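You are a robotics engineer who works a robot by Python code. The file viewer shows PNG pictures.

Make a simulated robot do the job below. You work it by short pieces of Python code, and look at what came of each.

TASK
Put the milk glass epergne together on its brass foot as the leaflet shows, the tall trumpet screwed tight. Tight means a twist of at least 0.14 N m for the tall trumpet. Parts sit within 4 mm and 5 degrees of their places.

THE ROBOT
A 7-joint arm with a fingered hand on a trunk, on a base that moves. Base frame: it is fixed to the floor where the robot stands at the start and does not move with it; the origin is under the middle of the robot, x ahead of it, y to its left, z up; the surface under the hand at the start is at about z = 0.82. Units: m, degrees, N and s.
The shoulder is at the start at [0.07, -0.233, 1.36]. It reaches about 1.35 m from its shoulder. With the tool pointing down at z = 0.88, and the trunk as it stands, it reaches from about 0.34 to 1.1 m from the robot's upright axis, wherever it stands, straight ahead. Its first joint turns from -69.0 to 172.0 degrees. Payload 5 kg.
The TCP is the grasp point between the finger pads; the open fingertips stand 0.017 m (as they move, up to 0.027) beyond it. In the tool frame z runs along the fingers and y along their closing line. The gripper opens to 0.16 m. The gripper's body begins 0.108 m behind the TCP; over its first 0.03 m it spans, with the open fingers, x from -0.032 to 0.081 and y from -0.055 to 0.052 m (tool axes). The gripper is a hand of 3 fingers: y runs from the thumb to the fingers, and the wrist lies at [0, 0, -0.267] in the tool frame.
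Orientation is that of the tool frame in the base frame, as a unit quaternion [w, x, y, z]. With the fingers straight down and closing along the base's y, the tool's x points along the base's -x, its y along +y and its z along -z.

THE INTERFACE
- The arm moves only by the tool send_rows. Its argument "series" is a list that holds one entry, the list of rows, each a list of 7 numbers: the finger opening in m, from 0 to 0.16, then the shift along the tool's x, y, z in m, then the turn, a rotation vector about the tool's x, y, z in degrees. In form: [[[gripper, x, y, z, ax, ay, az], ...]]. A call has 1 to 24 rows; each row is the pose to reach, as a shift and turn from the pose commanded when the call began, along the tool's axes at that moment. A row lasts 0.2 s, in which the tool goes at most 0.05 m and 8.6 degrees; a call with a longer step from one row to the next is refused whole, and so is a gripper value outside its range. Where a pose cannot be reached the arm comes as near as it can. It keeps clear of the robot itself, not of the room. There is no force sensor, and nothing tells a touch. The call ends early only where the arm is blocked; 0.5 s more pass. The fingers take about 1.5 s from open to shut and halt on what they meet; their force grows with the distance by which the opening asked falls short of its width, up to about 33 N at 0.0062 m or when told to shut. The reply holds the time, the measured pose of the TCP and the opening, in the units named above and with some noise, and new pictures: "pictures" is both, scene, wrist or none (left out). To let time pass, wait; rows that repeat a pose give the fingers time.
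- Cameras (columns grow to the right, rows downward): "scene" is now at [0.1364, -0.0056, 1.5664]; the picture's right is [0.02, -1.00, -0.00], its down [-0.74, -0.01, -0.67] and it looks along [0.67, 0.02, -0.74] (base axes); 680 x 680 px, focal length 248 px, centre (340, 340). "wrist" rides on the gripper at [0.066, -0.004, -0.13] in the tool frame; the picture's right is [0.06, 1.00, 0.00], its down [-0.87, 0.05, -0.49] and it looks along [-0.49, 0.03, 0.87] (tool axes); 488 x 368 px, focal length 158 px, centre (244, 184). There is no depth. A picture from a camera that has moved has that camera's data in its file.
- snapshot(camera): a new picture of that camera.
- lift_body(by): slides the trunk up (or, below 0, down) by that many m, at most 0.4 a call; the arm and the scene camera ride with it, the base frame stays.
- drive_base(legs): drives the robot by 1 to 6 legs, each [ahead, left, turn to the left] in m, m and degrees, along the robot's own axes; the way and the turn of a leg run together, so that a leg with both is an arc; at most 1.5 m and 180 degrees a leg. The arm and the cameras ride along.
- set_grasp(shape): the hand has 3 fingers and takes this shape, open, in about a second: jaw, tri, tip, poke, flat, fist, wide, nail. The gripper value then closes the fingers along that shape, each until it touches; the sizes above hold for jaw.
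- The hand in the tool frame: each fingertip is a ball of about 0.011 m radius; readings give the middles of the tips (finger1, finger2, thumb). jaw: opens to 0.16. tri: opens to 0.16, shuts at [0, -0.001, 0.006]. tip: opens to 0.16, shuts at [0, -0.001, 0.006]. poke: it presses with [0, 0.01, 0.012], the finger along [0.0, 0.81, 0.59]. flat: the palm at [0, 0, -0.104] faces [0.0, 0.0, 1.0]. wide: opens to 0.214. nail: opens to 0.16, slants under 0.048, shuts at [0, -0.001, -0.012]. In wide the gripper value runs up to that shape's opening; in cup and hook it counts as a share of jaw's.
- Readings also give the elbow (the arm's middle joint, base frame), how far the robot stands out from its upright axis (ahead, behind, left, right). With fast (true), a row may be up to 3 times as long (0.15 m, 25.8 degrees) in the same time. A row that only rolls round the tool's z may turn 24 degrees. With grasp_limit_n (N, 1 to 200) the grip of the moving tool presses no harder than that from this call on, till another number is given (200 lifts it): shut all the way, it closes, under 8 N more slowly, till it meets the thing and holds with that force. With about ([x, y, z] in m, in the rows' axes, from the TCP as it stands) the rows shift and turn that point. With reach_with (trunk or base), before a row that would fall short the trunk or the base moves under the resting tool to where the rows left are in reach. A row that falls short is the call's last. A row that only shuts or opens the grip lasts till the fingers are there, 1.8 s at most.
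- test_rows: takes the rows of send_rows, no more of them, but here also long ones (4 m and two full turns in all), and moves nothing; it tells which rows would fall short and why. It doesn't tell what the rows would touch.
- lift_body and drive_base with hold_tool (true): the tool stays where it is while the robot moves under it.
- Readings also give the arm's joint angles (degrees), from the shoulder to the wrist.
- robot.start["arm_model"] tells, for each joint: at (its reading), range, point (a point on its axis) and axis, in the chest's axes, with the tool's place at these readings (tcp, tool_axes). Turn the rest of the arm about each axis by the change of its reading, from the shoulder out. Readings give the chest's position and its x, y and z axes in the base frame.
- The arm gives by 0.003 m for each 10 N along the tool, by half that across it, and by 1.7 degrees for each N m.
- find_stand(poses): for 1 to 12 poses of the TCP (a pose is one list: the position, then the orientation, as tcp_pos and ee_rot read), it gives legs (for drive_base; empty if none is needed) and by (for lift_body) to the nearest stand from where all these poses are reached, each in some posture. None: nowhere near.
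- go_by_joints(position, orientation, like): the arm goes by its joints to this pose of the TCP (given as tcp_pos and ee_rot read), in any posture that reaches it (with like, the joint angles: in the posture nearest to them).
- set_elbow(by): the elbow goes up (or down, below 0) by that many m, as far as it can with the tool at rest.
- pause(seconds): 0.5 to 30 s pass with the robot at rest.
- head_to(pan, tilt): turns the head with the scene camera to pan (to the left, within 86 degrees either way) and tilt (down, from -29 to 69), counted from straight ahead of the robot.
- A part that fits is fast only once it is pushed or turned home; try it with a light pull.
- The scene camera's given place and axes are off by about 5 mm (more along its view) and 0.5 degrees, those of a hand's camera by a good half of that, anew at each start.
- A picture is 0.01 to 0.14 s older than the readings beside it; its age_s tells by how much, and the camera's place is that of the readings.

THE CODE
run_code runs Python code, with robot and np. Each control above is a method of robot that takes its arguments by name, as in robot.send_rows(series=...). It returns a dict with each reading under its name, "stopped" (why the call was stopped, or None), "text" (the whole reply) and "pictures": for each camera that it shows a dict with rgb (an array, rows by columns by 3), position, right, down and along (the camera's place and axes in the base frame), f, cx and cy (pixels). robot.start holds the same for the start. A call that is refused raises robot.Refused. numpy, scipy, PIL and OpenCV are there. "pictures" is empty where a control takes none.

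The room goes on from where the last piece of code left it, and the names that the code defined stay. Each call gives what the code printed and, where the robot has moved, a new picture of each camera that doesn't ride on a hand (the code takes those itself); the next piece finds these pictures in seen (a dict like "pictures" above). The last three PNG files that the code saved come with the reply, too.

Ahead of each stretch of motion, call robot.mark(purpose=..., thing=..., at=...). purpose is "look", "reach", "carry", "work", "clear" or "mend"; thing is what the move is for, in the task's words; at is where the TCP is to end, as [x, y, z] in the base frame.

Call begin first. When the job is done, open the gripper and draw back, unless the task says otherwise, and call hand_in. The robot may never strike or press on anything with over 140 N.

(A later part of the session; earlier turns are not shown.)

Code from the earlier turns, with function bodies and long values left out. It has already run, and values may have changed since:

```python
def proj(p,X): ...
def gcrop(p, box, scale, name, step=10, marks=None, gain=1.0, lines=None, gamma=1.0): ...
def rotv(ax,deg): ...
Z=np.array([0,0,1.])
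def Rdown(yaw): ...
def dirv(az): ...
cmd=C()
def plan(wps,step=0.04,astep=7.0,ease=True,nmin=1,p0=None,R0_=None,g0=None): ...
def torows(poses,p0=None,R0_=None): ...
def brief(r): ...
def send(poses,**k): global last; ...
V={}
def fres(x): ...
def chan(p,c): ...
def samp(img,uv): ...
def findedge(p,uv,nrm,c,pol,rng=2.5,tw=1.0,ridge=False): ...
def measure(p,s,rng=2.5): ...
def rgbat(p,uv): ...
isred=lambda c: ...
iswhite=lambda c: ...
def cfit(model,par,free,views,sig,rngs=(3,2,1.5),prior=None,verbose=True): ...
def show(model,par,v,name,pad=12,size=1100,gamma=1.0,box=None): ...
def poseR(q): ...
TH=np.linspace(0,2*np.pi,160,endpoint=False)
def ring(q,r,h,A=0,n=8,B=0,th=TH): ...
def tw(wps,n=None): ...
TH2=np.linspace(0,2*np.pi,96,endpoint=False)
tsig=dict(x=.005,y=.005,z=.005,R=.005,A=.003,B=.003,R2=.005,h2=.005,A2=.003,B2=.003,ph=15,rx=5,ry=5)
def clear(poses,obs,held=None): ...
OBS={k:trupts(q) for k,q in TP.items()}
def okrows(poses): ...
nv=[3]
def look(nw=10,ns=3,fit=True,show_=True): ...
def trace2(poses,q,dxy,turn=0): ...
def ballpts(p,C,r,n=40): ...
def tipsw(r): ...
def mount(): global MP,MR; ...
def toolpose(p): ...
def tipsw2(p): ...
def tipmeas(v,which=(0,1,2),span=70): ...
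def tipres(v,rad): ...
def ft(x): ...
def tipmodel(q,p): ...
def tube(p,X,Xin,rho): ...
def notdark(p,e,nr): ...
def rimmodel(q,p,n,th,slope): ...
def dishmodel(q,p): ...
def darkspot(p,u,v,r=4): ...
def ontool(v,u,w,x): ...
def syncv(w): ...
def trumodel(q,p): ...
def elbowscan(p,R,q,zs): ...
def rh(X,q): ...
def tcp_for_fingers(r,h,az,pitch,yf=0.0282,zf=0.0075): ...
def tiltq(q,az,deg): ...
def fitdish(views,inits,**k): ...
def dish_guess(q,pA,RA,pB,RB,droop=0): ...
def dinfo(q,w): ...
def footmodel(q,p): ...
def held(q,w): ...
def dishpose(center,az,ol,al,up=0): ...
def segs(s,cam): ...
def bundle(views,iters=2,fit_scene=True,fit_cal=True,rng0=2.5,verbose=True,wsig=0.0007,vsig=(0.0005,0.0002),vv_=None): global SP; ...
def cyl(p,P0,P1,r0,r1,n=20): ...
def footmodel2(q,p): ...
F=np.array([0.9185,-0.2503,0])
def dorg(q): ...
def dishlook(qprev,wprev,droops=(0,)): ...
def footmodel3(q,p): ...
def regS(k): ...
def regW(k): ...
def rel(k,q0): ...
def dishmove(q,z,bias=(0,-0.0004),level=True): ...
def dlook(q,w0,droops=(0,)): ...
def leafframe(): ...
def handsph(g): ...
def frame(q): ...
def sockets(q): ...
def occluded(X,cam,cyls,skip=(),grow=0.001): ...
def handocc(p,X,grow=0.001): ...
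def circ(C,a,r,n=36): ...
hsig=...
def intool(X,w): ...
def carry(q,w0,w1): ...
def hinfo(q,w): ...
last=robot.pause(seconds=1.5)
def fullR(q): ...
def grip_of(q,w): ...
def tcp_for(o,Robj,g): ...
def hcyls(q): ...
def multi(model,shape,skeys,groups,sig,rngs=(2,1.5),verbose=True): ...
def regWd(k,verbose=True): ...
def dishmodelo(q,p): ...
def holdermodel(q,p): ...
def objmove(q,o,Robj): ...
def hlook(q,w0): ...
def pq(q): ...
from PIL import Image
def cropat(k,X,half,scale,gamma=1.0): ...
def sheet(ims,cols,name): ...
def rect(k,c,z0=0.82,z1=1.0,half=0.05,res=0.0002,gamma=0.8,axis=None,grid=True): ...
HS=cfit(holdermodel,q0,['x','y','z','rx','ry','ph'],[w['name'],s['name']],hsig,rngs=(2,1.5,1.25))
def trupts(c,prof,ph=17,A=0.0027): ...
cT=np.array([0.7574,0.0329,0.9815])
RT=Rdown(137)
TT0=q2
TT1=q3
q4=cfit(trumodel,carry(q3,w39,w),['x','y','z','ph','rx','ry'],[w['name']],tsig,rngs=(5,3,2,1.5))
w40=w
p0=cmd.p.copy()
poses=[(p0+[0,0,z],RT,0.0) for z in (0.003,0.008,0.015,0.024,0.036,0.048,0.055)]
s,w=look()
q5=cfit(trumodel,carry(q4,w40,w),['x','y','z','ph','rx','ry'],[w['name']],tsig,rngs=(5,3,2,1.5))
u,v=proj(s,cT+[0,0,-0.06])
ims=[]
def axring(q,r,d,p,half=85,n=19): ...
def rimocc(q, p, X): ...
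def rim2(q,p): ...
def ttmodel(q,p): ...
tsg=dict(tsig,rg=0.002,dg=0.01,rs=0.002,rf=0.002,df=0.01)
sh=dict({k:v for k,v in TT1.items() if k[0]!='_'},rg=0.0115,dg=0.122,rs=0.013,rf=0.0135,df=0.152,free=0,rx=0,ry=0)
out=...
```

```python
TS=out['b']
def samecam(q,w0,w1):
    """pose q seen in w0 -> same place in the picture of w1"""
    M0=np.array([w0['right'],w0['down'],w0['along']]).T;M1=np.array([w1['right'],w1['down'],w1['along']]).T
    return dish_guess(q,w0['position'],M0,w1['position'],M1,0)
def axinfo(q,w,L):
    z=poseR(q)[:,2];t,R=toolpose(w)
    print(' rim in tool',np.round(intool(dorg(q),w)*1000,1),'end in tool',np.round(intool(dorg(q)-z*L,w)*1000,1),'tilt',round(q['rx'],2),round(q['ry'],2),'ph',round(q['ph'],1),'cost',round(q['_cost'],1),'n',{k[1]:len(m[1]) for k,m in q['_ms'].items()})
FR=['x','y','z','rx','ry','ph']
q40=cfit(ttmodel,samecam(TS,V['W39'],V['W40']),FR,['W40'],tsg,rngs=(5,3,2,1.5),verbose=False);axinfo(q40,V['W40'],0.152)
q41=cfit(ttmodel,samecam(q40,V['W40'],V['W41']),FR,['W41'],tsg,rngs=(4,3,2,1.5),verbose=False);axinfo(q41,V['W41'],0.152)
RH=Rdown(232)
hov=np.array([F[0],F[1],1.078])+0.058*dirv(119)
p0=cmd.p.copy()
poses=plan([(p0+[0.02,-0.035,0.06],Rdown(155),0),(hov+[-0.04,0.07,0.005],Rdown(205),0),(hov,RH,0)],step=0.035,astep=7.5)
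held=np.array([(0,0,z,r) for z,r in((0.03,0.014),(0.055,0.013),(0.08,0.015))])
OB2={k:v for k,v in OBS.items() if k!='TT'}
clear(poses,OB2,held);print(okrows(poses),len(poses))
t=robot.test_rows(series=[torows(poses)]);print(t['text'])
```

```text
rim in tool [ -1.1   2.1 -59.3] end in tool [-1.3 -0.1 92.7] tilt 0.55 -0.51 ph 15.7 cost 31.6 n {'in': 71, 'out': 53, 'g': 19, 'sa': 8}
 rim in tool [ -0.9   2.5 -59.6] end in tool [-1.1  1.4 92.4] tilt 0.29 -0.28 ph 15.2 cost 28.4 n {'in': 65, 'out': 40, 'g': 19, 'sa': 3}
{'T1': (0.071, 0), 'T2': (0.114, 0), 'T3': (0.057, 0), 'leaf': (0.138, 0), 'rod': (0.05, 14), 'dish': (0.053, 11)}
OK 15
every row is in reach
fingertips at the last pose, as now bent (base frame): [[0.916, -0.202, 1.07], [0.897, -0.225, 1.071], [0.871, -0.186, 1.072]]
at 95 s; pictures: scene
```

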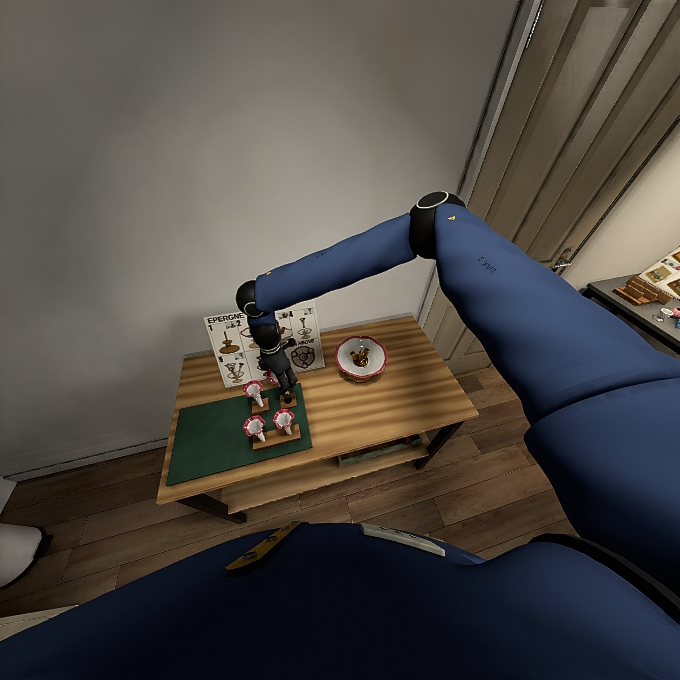

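```python
send(poses);print(last['joints allow a turn about the tool\'s z of'])
s,w=look();regS(nv[0]);regWd(nv[0])
q42=cfit(ttmodel,samecam(q41,V['W41'],w),FR,[w['name']],tsg,rngs=(4,3,2,1.5),verbose=False);axinfo(q42,w,0.152)
show(ttmodel,dict(q42,free=1),w['name'],'a.png',size=1000,gamma=0.8,box=(215,120,275,180))
show(ttmodel,dict(q42,free=1),s['name'],'b.png',size=1000,gamma=0.8,pad=25)
```

```text
t 98.2 stopped None tcp [ 0.8895 -0.201   1.0771] err mm [-0.9 -1.4 -0.9] rot err [0.16 0.2  0.05] w 0.0215 q [107.4, 16.4, -126.2, 102.5, -56.4, 9.8, -148.0] trunk [-0.914, 0.026]
[330.0, -30.0]
views 42
regW 42 [-0.1 -0.7  0.8] dish ph 66.4 n 108 12.6
 rim in tool [ -1.5   2.8 -60.2] end in tool [-2.4  2.  91.8] tilt 0.03 0.78 ph 110.1 cost 36.0 n {'in': 64, 'out': 44, 'g': 19}
at 98 s; pictures: scene, w.png, a.png, b.png
```

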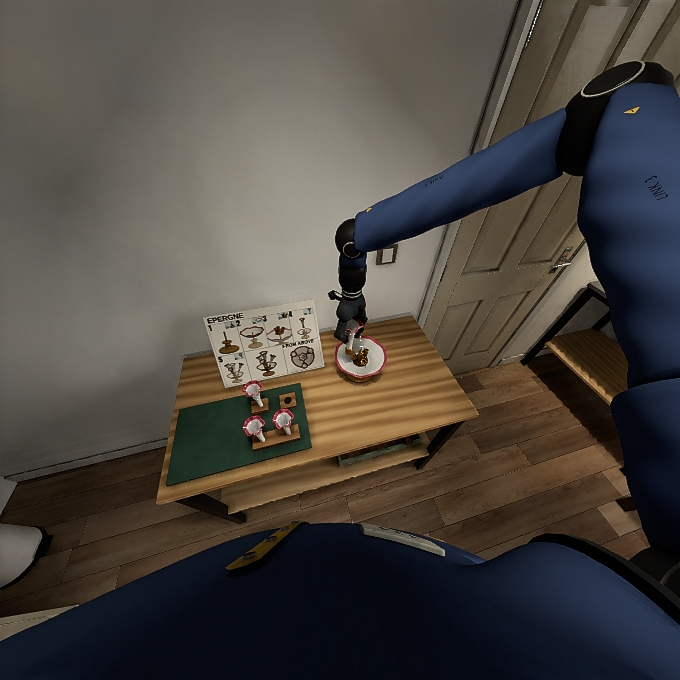

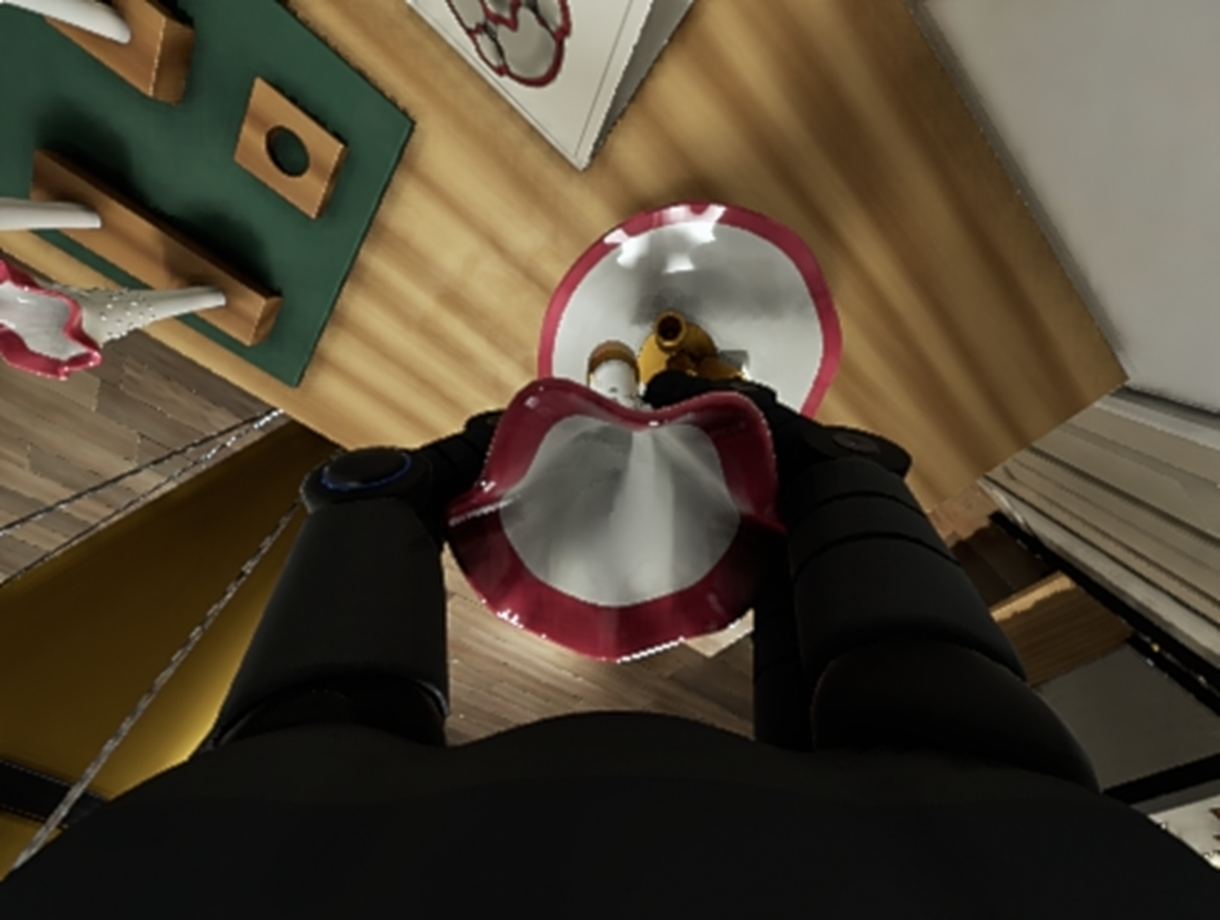

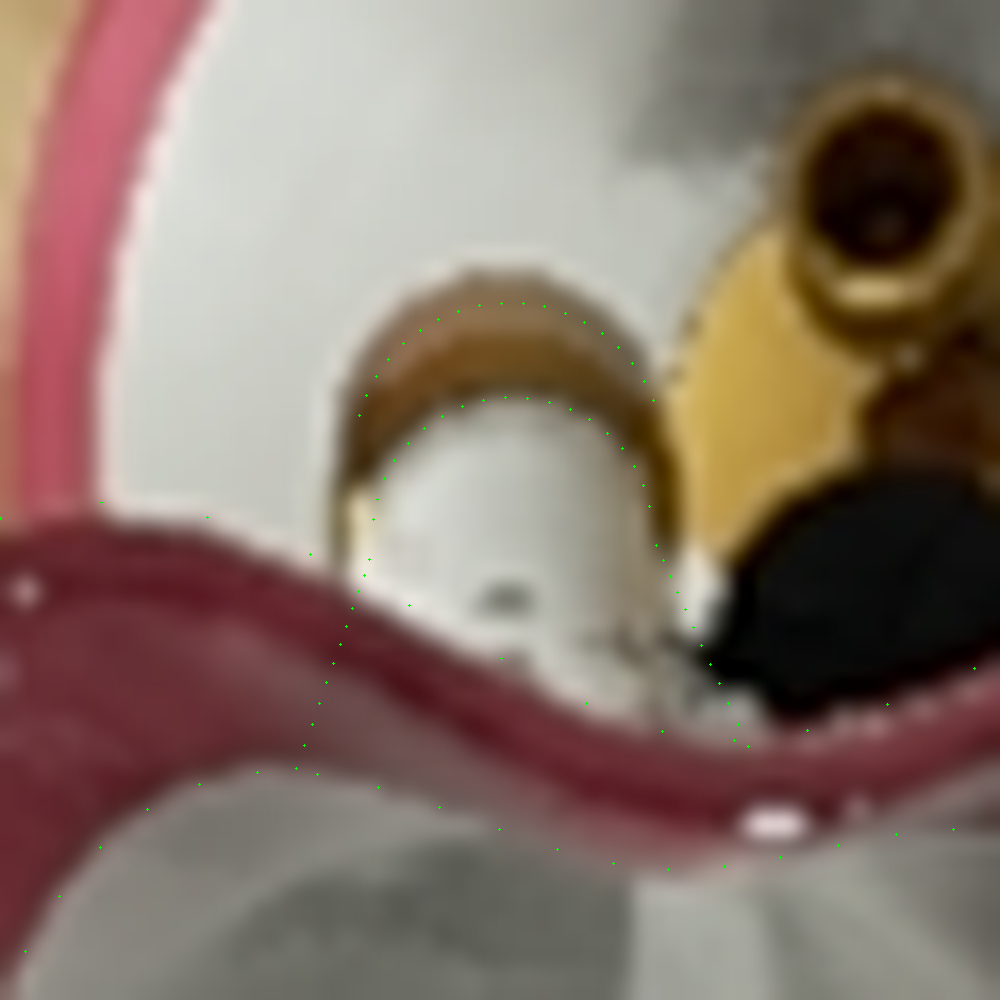

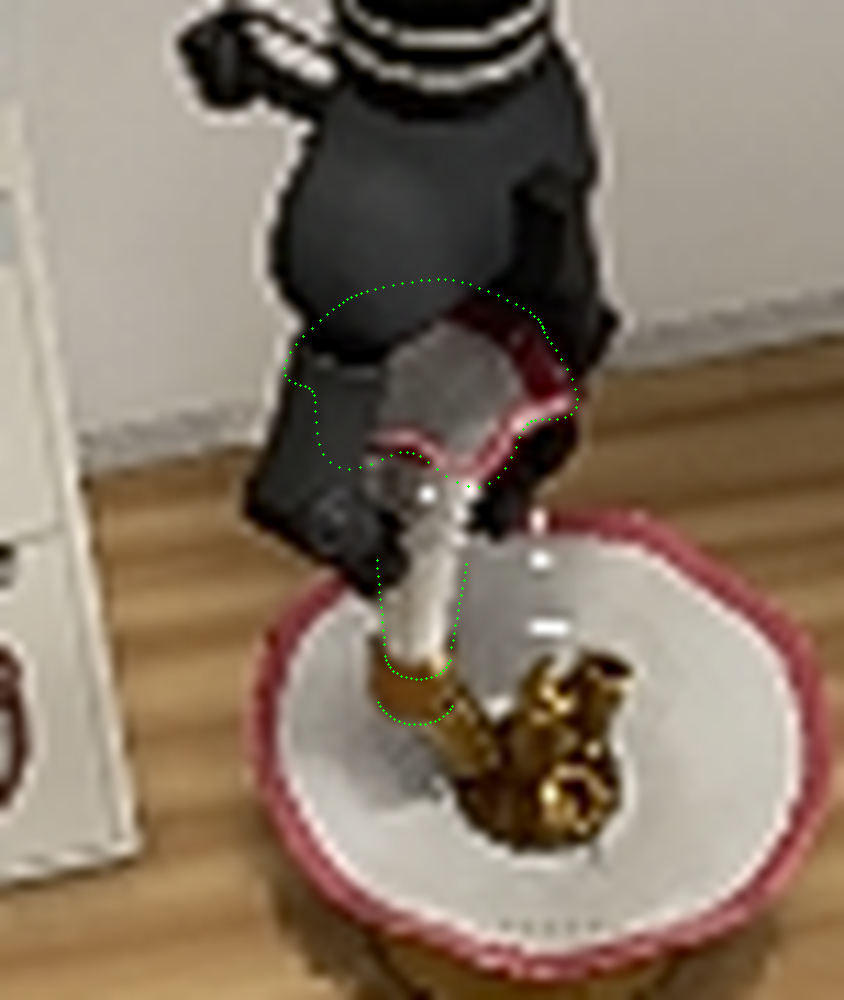

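```python
def ttmodel(q,p):
    o=rim2(q,p);z=poseR(q)[:,2];c=dorg(q);px=np.linalg.norm(p['position']-c+z*0.12)/p['f']
    vis=lambda X:(lambda p,e,nr:~rimocc(q,p,X)&~handocc(p,X,px))
    wout=lambda X:(lambda p,e,nr:~rimocc(q,p,X)&~handocc(p,X,px)&iswhite(rgbat(p,e-2*nr)))
    X,C=axring(q,q['rg'],q['dg'],p,70);o.append(('g',X,C+(X-C)*0.5+z*0.004,'B',1,25,vis(X)))
    if q.get('free',0):
        X,C=axring(q,q['rf'],q['df'],p,85);o.append(('f',X,C+(X-C)*0.5+z*0.004,'B',-1,25,wout(X)))
        A,B,M=cyl(p,c-z*(q['df']-0.001),c-z*(q['dg']+0.001),q['rf'],q['rf'],12)
        for nm,X in(('fa',A),('fb',B)): o.append((nm,X,M,'B',-1,25,wout(X)))
    return o
q=dict(q42,free=1,rf=0.0145,dg=0.125)
qa=cfit(ttmodel,q,FR+['rg','dg','rf'],['W42'],tsg,rngs=(3,2,1.5,1.25));axinfo(qa,w,0.152)
qb=cfit(ttmodel,qa,FR+['rg','dg','rf','df'],['W42','S42'],tsg,rngs=(2,1.5,1.25));axinfo(qb,w,0.152)
show(ttmodel,qa,w['name'],'a.png',size=800,gamma=0.8,box=(225,128,265,168))
u,v=proj(s,dorg(qa)-[0,0,0.135]);show(ttmodel,qa,s['name'],'b.png',size=800,gamma=0.8,box=(int(u-12),int(v-12),int(u+12),int(v+12)))
```

```text
x=0.8908(0.0001) y=-0.2035(0.0001) z=1.1362(0.0001) rx=0.6119(0.1198) ry=0.6077(0.0732) ph=110.5074(0.1689) rg=0.0113(0.0005) dg=0.1249(0.0025) rf=0.0144(0.0003) cost 30.1
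  W42/in:62 0.10/0.21 W42/out:41 -0.28/0.42 W42/g:19 0.04/0.25 W42/f:17 -0.00/0.17 W42/fb:11 0.16/0.08
 rim in tool [ -1.5   2.9 -60.5] end in tool [-0.9  1.5 91.5] tilt 0.61 0.61 ph 110.5 cost 30.1 n {'in': 62, 'out': 41, 'g': 19, 'f': 17, 'fb': 11}
x=0.8908(0.0001) y=-0.2035(0.0001) z=1.1362(0.0001) rx=0.6861(0.1162) ry=0.5685(0.0920) ph=110.5053(0.1663) rg=0.0114(0.0004) dg=0.1232(0.0016) rf=0.0144(0.0003) df=0.1513(0.0019) cost 35.4
  W42/in:62 0.10/0.22 W42/out:41 -0.27/0.41 W42/g:19 0.07/0.25 W42/f:17 -0.02/0.16 W42/fb:11 0.15/0.08 S42/out:24 -0.16/0.42 S42/g:19 -0.11/0.33 S42/f:4 -0.08/0.07 S42/fa:12 0.18/0.08
 rim in tool [ -1.5   2.9 -60.5] end in tool [-0.6  1.4 91.5] tilt 0.69 0.57 ph 110.5 cost 35.4 n {'in': 62, 'out': 24, 'g': 19, 'f': 4, 'fb': 11, 'fa': 12}
at 98 s; pictures: a.png, b.png
```

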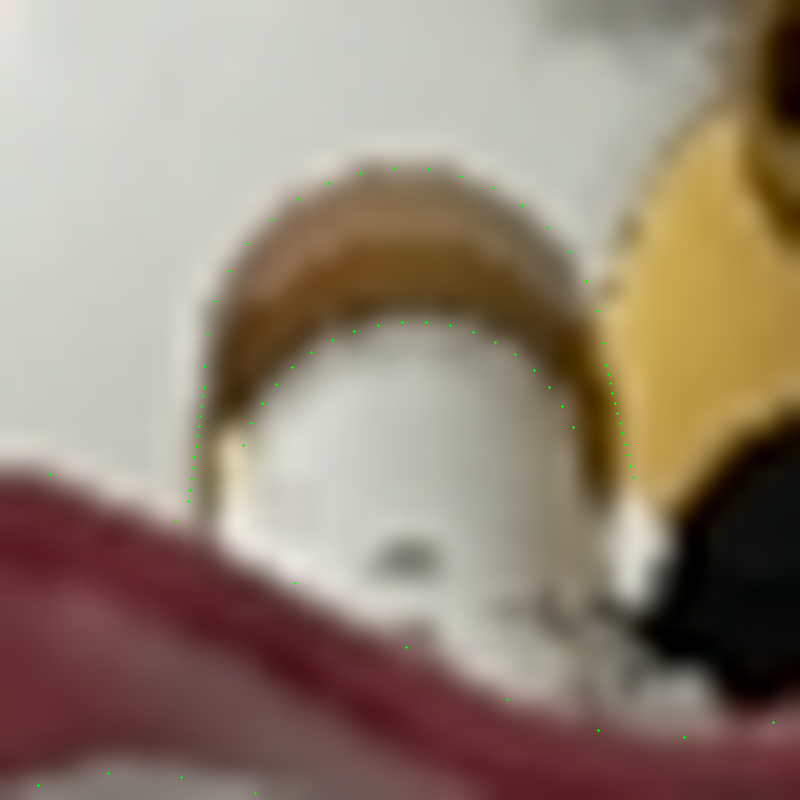

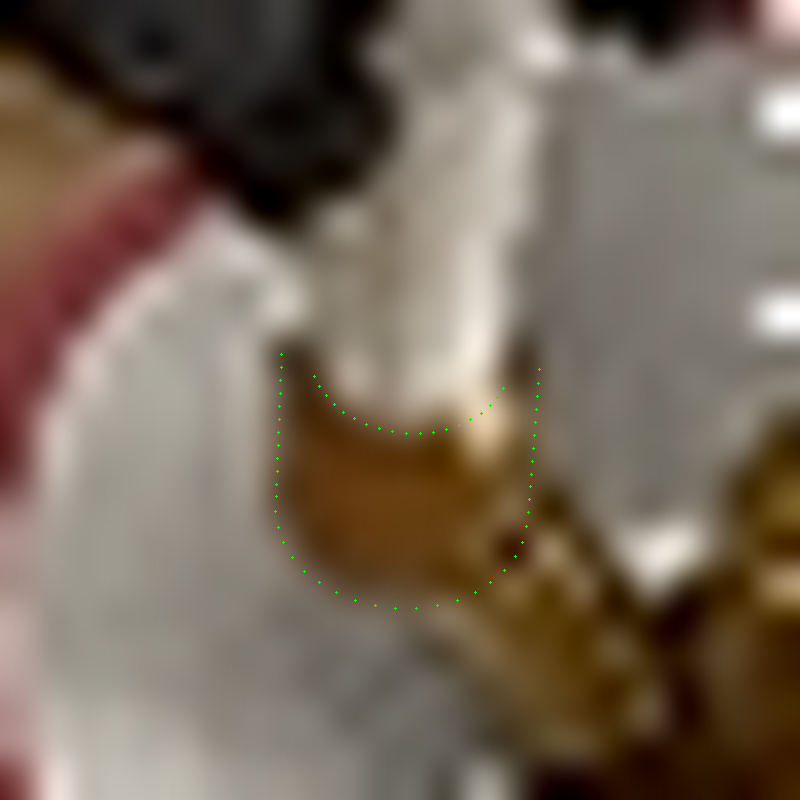

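```python
QT=dict(qb,dg=0.1235,df=0.1515)
QT=cfit(ttmodel,QT,FR,['W42','S42'],tsg,rngs=(1.5,1.25),verbose=False);axinfo(QT,w,0.1515)
LT=0.1515
def tend(q): return dorg(q)-poseR(q)[:,2]*LT
print('end-F',(tend(QT)-F)*1000)
p,R=objmove(QT,np.array([F[0],F[1],0.967+LT]),rotv(Z,QT['ph']+10))
print(p,p-cmd.p)
poses=plan([(p+[-0.002,0.004,0.007],R,0),(p,R,0)],step=0.018,astep=4)
print(okrows(poses),len(poses))
send(poses)
def tlook(q,w0,fitfree=True):
    s,w=look(show_=False);regS(nv[0]);regWd(nv[0])
    q0=samecam(q,w0,w)
    q1=cfit(ttmodel,q0,FR,[w['name']],tsg,rngs=(3,2,1.5,1.25),verbose=False);axinfo(q1,w,LT)
    print(' end-F',np.round((tend(q1)-F)*1000,1),'rim-F',np.round((dorg(q1)-F)*1000,1),last['fingertips'])
    return q1,s,w
Q43,s,w43=tlook(dict(QT,free=0),V['W42'])
show(ttmodel,dict(Q43,free=1),w43['name'],'a.png',size=900,gamma=0.7,box=(215,110,275,170))
u,v=proj(s,tend(Q43));show(ttmodel,dict(Q43,free=1),s['name'],'b.png',size=900,gamma=0.7,box=(int(u-18),int(v-18),int(u+18),int(v+18)))
```

```text
rim in tool [ -1.5   2.9 -60.5] end in tool [-0.7  1.4 91. ] tilt 0.67 0.58 ph 110.5 cost 35.4 n {'in': 62, 'out': 24, 'g': 19, 'f': 4, 'fb': 11, 'fa': 12}
end-F [-29.2085  48.6067 984.7402]
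[ 0.9181 -0.2471  1.0602] [ 0.0277 -0.0475 -0.0178]
OK 5
t 99.7 stopped None tcp [ 0.9179 -0.2491  1.0589] err mm [-0.2 -2.  -1.3] rot err [0.09 0.14 0.1 ] w 0.0215 q [107.9, 18.3, -130.5, 100.7, -53.6, 9.8, -162.1] trunk [-0.914, 0.026]
views 43
regW 43 [ 0.4 -0.9 -0.5] dish ph 67.4 n 132 17.3
 rim in tool [ -1.3   3.3 -59.3] end in tool [-1.1  1.9 92.2] tilt -0.09 -0.07 ph 119.9 cost 27.4 n {'in': 70, 'out': 43, 'g': 19}
 end-F [ -0.6   0.2 967.8] rim-F [  -0.8    0.4 1119.3] [[0.0158, 0.021, 0.0069], [-0.0147, 0.0192, 0.0056], [0.0002, -0.0242, 0.0056]]
at 100 s; pictures: scene, a.png, b.png
```

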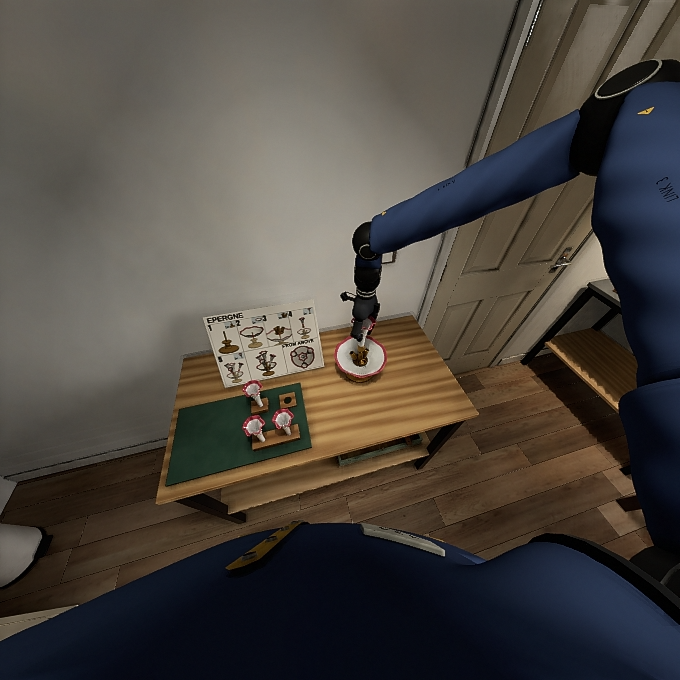

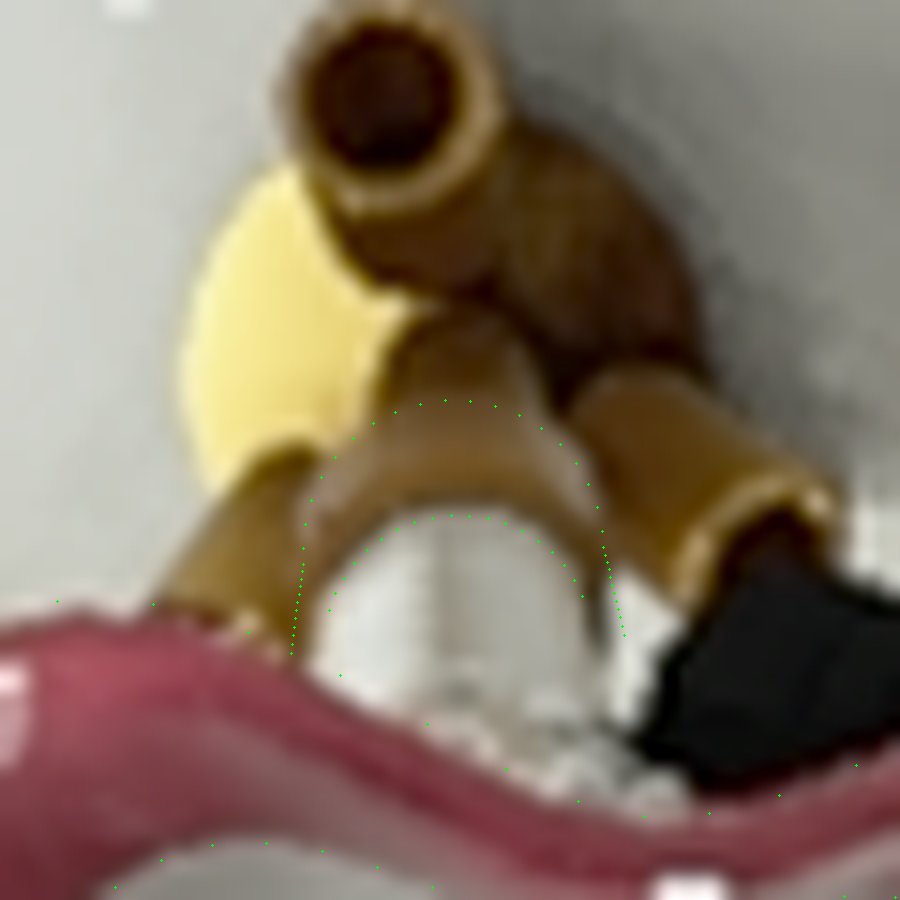

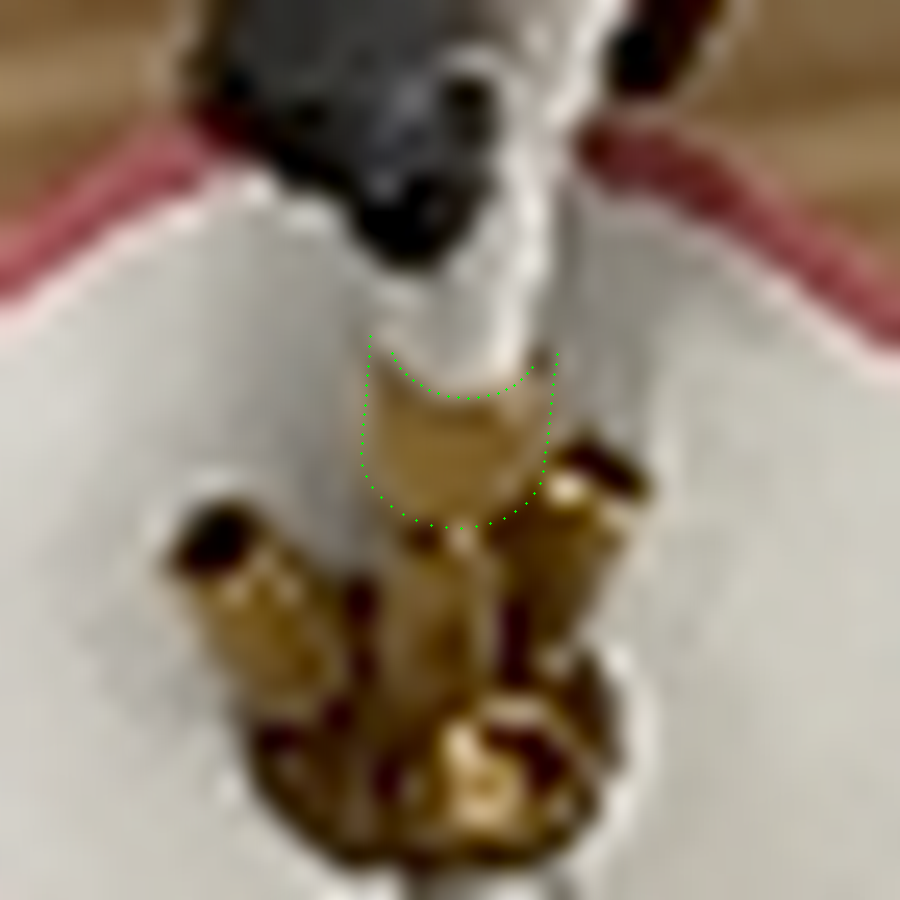

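```python
def holdermodel_t(Qt):
    def m(q,p):
        o=[]
        cy=[(tend(Qt),dorg(Qt)-poseR(Qt)[:,2]*0.03,0.0155)]
        for nm,X,Xi,c,pol,mn,f in holdermodel(q,p):
            o.append((nm,X,Xi,c,pol,mn,(lambda p,e,nr,f=f,X=X:(f(p,e,nr) if f else True)&~rimocc(Qt,p,X)&~occluded(X,p['position'],cy))))
        return o
    return m
hq=cfit(holdermodel_t(Q43),dict(HS,rx=0,ry=0),['x','y','z','ph'],['W43'],hsig,rngs=(2,1.5,1.25));print((dorg(hq)-F)*1000)
hq2=cfit(holdermodel_t(Q43),dict(HS,rx=0,ry=0,z=0.8955),['x','y','ph'],['W43'],hsig,rngs=(2,1.5,1.25));print((dorg(hq2)-F)*1000)
hq3=cfit(holdermodel_t(Q43),dict(HS,rx=0,ry=0,z=0.8955),['x','y','ph'],['S43'],hsig,rngs=(2,1.5,1.25));print((dorg(hq3)-F)*1000)
qs=cfit(ttmodel,dict(Q43,free=1),['x','y'],['S43'],tsg,rngs=(1.5,1.25));print((tend(qs)-F)*1000)
show(holdermodel,hq2,'W43','a.png',gamma=0.6,pad=10,size=800)
```

```text
x=0.9176(0.0003) y=-0.2515(0.0004) z=0.8885(0.0037) ph=75.9365(0.4378) cost 3.7
  W43/i0:20 -0.02/0.22 W43/o0:8 -0.18/0.22 W43/a0:2 0.53/0.03 W43/b1:9 -0.03/0.03 W43/i2:2 -0.63/0.02
[ -0.9147  -1.2042 888.4994]
x=0.9182(0.0003) y=-0.2506(0.0002) ph=75.9761(0.4254) cost 6.5
  W43/df:2 0.39/0.17 W43/dn:2 0.31/0.08 W43/i0:19 -0.17/0.20 W43/o0:10 -0.31/0.27 W43/a0:2 0.45/0.03 W43/b1:9 0.12/0.02
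[ -0.3243  -0.3292 895.5   ]
x=0.9168(0.0008) y=-0.2511(0.0006) ph=78.4215(1.8018) cost 6.7
  S43/df:8 -0.03/0.26 S43/dn:16 0.09/0.11 S43/o0:14 0.40/0.51 S43/a0:5 0.23/0.20 S43/o1:10 0.35/0.26 S43/o2:10 0.65/0.33 S43/b2:9 0.04/0.22
[ -1.7184  -0.8335 895.5   ]
x=0.9182(0.0009) y=-0.2492(0.0007) cost 2.8
  S43/out:22 0.18/0.39 S43/g:19 -0.08/0.12 S43/fb:3 0.25/0.02
[ -0.143    0.8762 967.8044]
at 100 s; pictures: a.png
```

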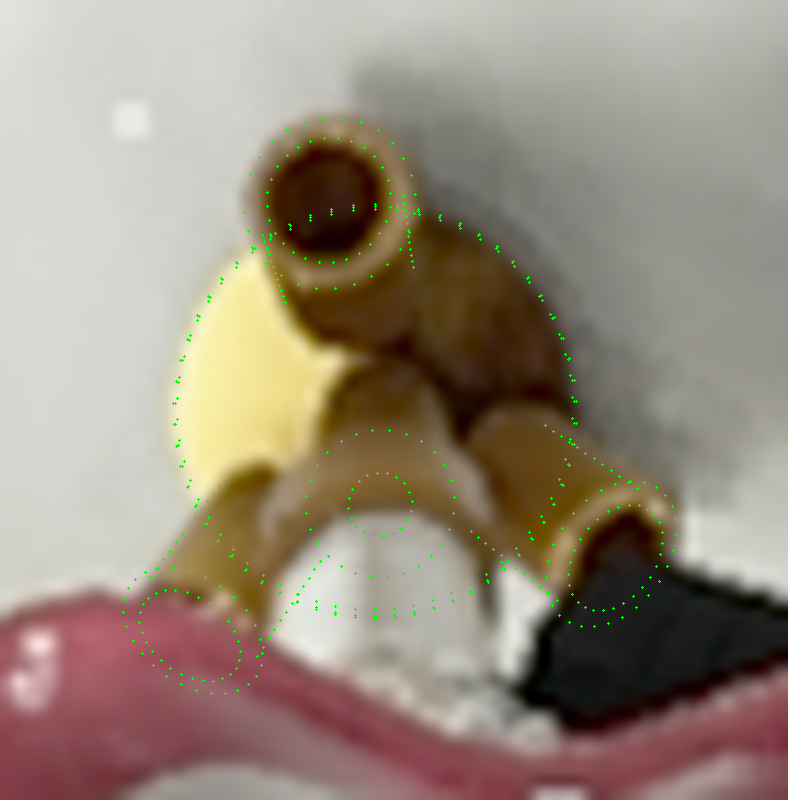

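```python
p0=cmd.p.copy();p1=p0+[0.0003,-0.0006,-0.0015];p2=p1+[0,0,-0.0075]
poses=[(p1,cmd.R,0)]+[(p1+(p2-p1)*s_,cmd.R,0) for s_ in (0.3,0.55,0.8,1.0)]
send(poses)
Q44,s,w44=tlook(Q43,w43)
def tshow(Q,s,w):
    show(ttmodel,dict(Q,free=1),w['name'],'a.png',size=900,gamma=0.7,box=(215,110,275,170))
    u,v=proj(s,F+[0,0,0.96]);show(ttmodel,dict(Q,free=1),s['name'],'b.png',size=800,gamma=0.7,box=(int(u-18),int(v-18),int(u+18),int(v+18)))
tshow(Q44,s,w44)
```

```text
t 101.1 stopped None tcp [ 0.9165 -0.2491  1.0513] err mm [-1.9 -1.4  0.1] rot err [0.09 0.14 0.1 ] w 0.0215 q [107.3, 18.2, -130.7, 100.3, -53.3, 9.3, -162.3] trunk [-0.914, 0.026]
views 44
regW 44 [-0.3 -1.2  0.9] dish ph 67.8 n 131 17.1
 rim in tool [ -1.9   2.9 -60.7] end in tool [-1.5  1.3 90.8] tilt 0.02 -0.11 ph 120.2 cost 26.0 n {'in': 70, 'out': 40, 'g': 19}
 end-F [ -0.1  -0.2 959.3] rim-F [  -0.4   -0.2 1110.8] [[0.0158, 0.021, 0.0069], [-0.0147, 0.0192, 0.0056], [0.0002, -0.0242, 0.0056]]
at 101 s; pictures: scene, a.png, b.png
```

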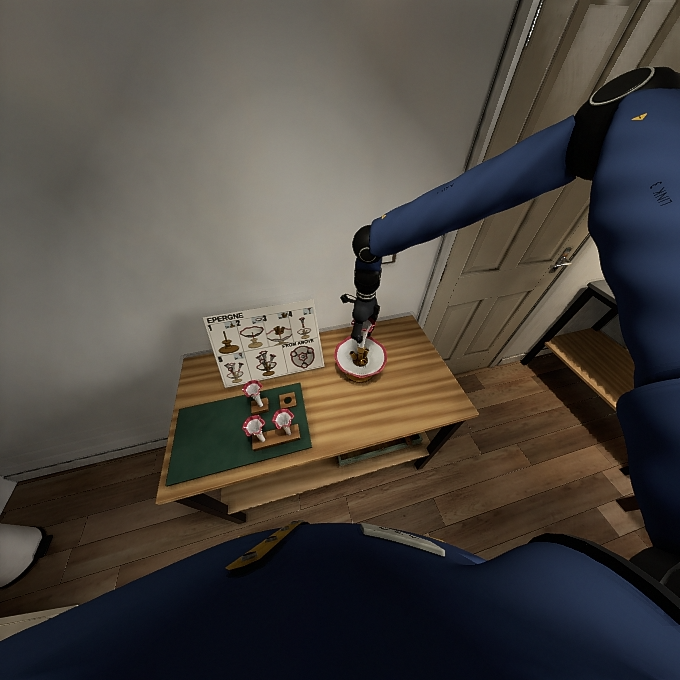

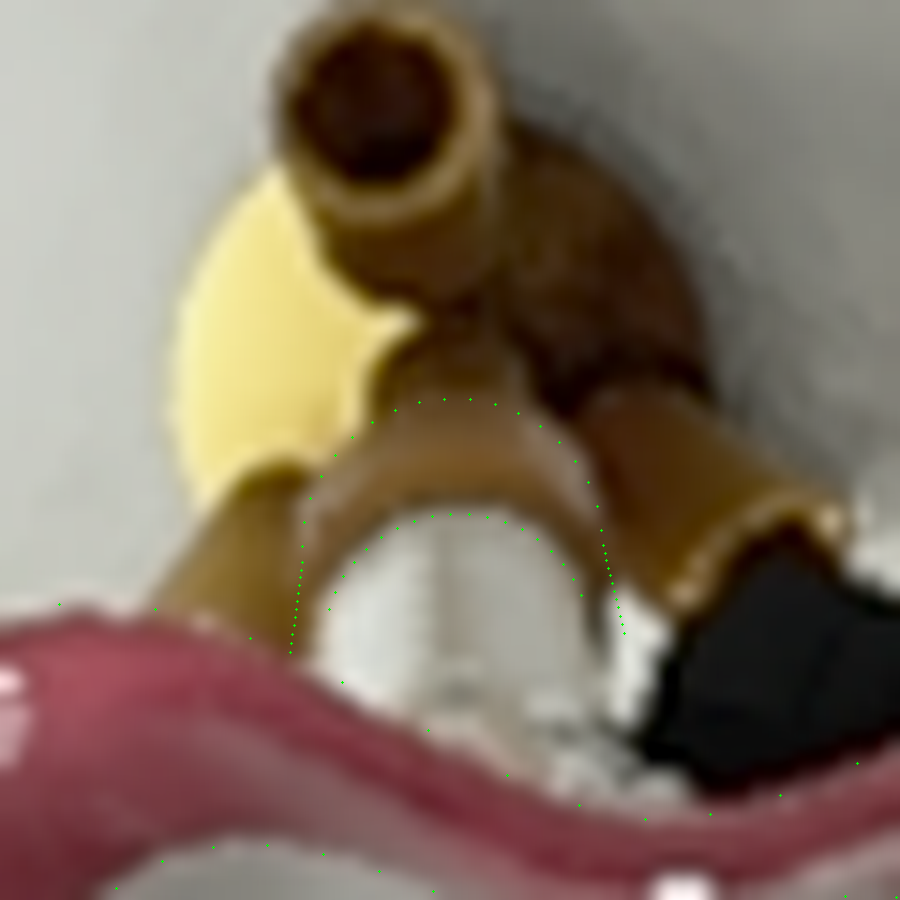

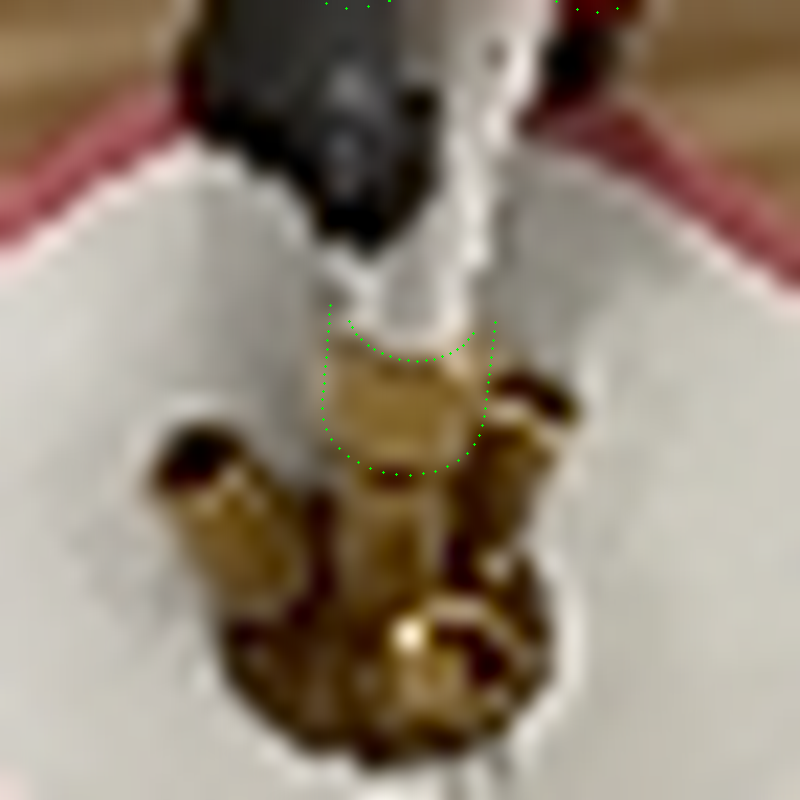

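```python
def toolpose2(w):
    t,R=toolpose(w);return t+w['M0']@w['dv'][3:6],R
def axinfo(q,w,L):
    z=poseR(q)[:,2];t,R=toolpose2(w);Rl=R.T@fullR(q)
    print(' rim in tool',np.round((dorg(q)-t)@R*1000,1),'end in tool',np.round((dorg(q)-z*L-t)@R*1000,1),'spin in tool',round(np.degrees(np.arctan2(Rl[1,0],Rl[0,0])),1),'tilt',round(q['rx'],2),round(q['ry'],2),'ph',round(q['ph'],1),'cost',round(q['_cost'],1),'n',{k[1]:len(m[1]) for k,m in q['_ms'].items()},'| tcp(reg)-cmd',np.round((t-cmd.p)*1000,1))
axinfo(Q43,w43,LT);axinfo(Q44,w44,LT)
p0=cmd.p.copy()
send([(p0+[0,0,-0.005*s_],cmd.R,0) for s_ in (0.35,0.7,1.0)])
Q45,s,w45=tlook(Q44,w44);tshow(Q45,s,w45)
```

```text
rim in tool [ -0.6   2.6 -59.8] end in tool [-0.4  1.1 91.7] spin in tool -57.8 tilt -0.09 -0.07 ph 119.9 cost 27.4 n {'in': 70, 'out': 43, 'g': 19} | tcp(reg)-cmd [-2.1 -0.9  8.2]
 rim in tool [ -0.6   2.6 -59.8] end in tool [-0.3  1.  91.7] spin in tool -58.0 tilt 0.02 -0.11 ph 120.2 cost 26.0 n {'in': 70, 'out': 40, 'g': 19} | tcp(reg)-cmd [-1.6 -1.4 -0.3]
t 102.7 stopped None tcp [ 0.9194 -0.2496  1.0447] err mm [ 1.  -1.9 -1.5] rot err [0.09 0.14 0.1 ] w 0.0215 q [106.8, 18.1, -130.8, 100.0, -53.1, 9.1, -162.4] trunk [-0.914, 0.026]
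views 45
regW 45 [ 0.2 -1.6 -0.4] dish ph 67.3 n 132 19.4
 rim in tool [ -0.8   2.6 -59.7] end in tool [-0.3  1.1 91.8] spin in tool -57.8 tilt 0.11 -0.06 ph 120.0 cost 22.9 n {'in': 67, 'out': 40, 'g': 19} | tcp(reg)-cmd [-1.1 -2.2 -1. ]
 end-F [  0.4  -0.9 953.5] rim-F [   0.3   -1.1 1105. ] [[0.0158, 0.021, 0.0069], [-0.0147, 0.0192, 0.0056], [0.0002, -0.0242, 0.0056]]
at 103 s; pictures: scene, a.png, b.png
```

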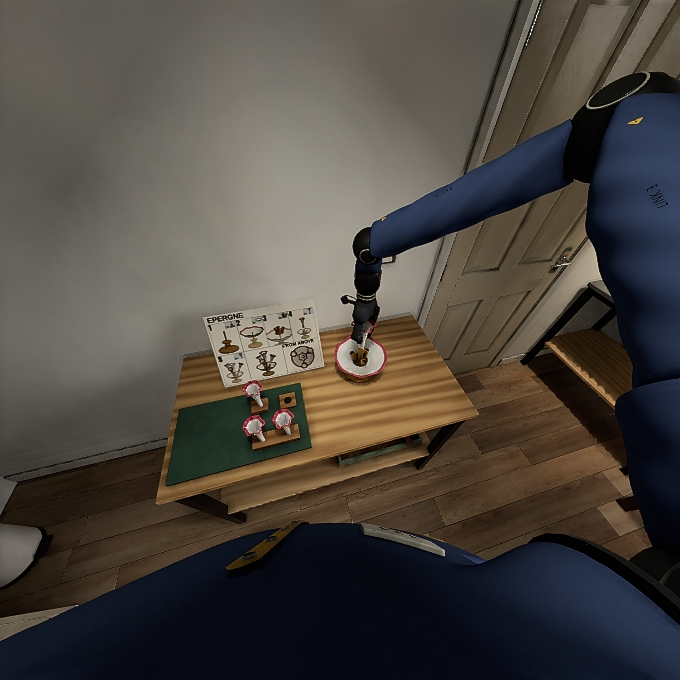

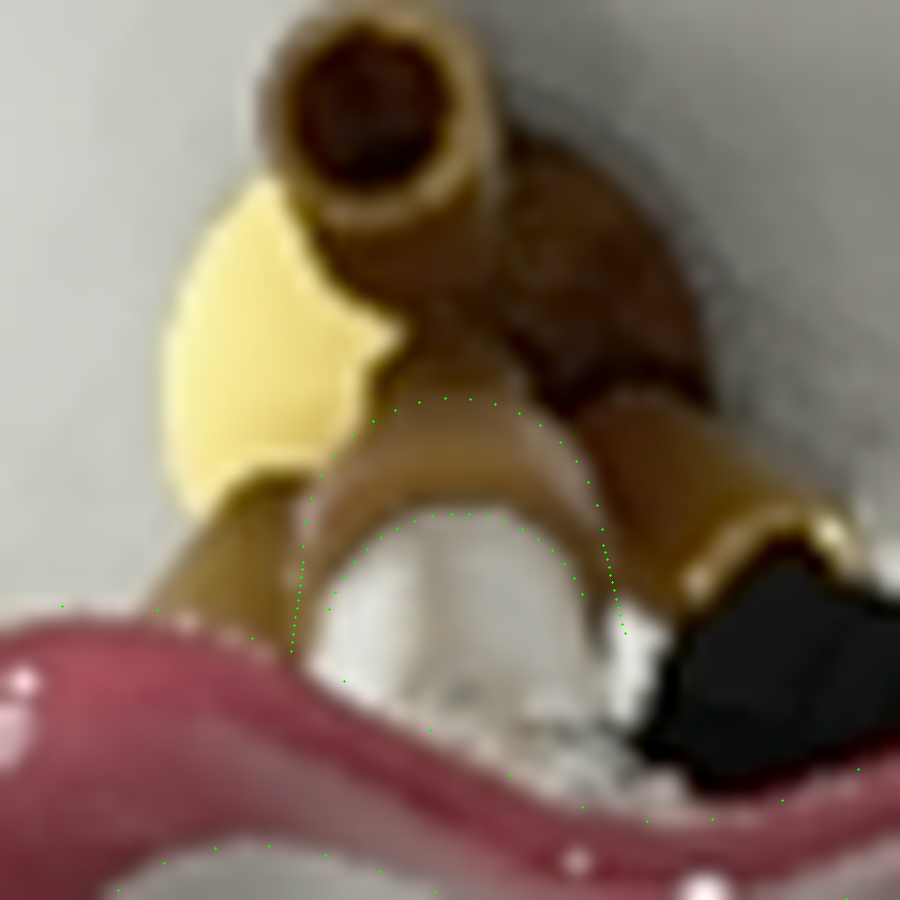

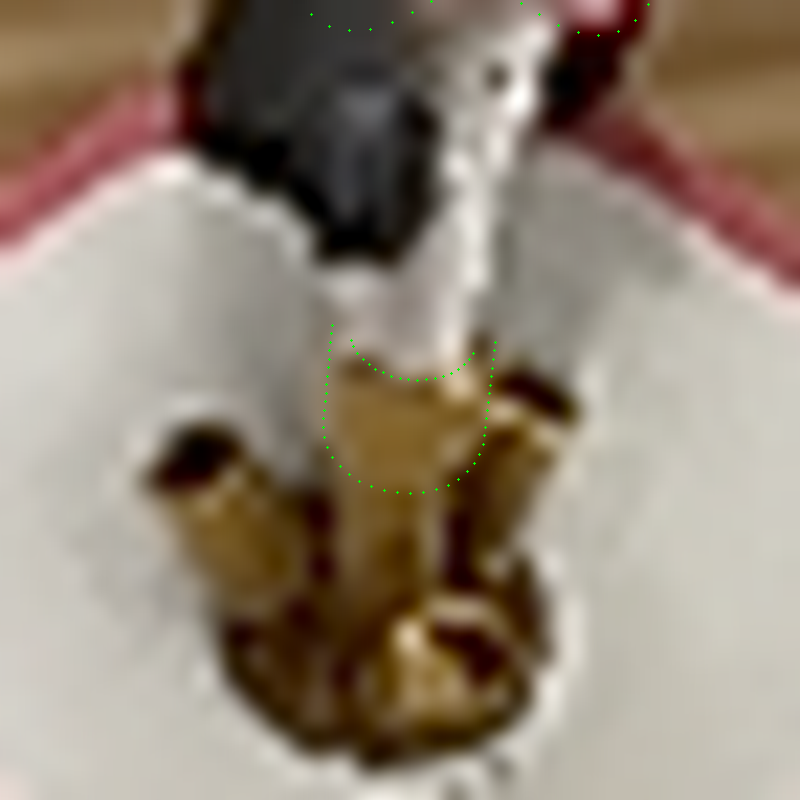

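```python
p0=cmd.p.copy()
send([(p0+np.array([-0.0001,0.0004,-0.004])*s_,cmd.R,0) for s_ in (0.35,0.7,1.0)])
Q46,s,w46=tlook(Q45,w45);tshow(Q46,s,w46)
```

```text
t 103.4 stopped None tcp [ 0.9194 -0.2495  1.0444] err mm [ 1.1 -2.2  2.2] rot err [0.09 0.14 0.01] w 0.0215 q [106.8, 18.1, -130.8, 99.9, -53.1, 9.1, -162.4] trunk [-0.914, 0.026]
views 46
regW 46 [ 0.2 -1.5 -0.4] dish ph 67.6 n 134 18.8
 rim in tool [ -0.8   2.8 -60.1] end in tool [-0.3  1.  91.4] spin in tool -58.1 tilt 0.16 -0.05 ph 120.2 cost 26.7 n {'in': 69, 'out': 43, 'g': 19} | tcp(reg)-cmd [-1.  -2.4  2.6]
 end-F [  0.4  -0.7 953.4] rim-F [   0.2   -1.1 1104.9] [[0.0158, 0.021, 0.0069], [-0.0147, 0.0192, 0.0056], [0.0006, -0.0227, 0.005]]
at 103 s; pictures: scene, a.png, b.png
```

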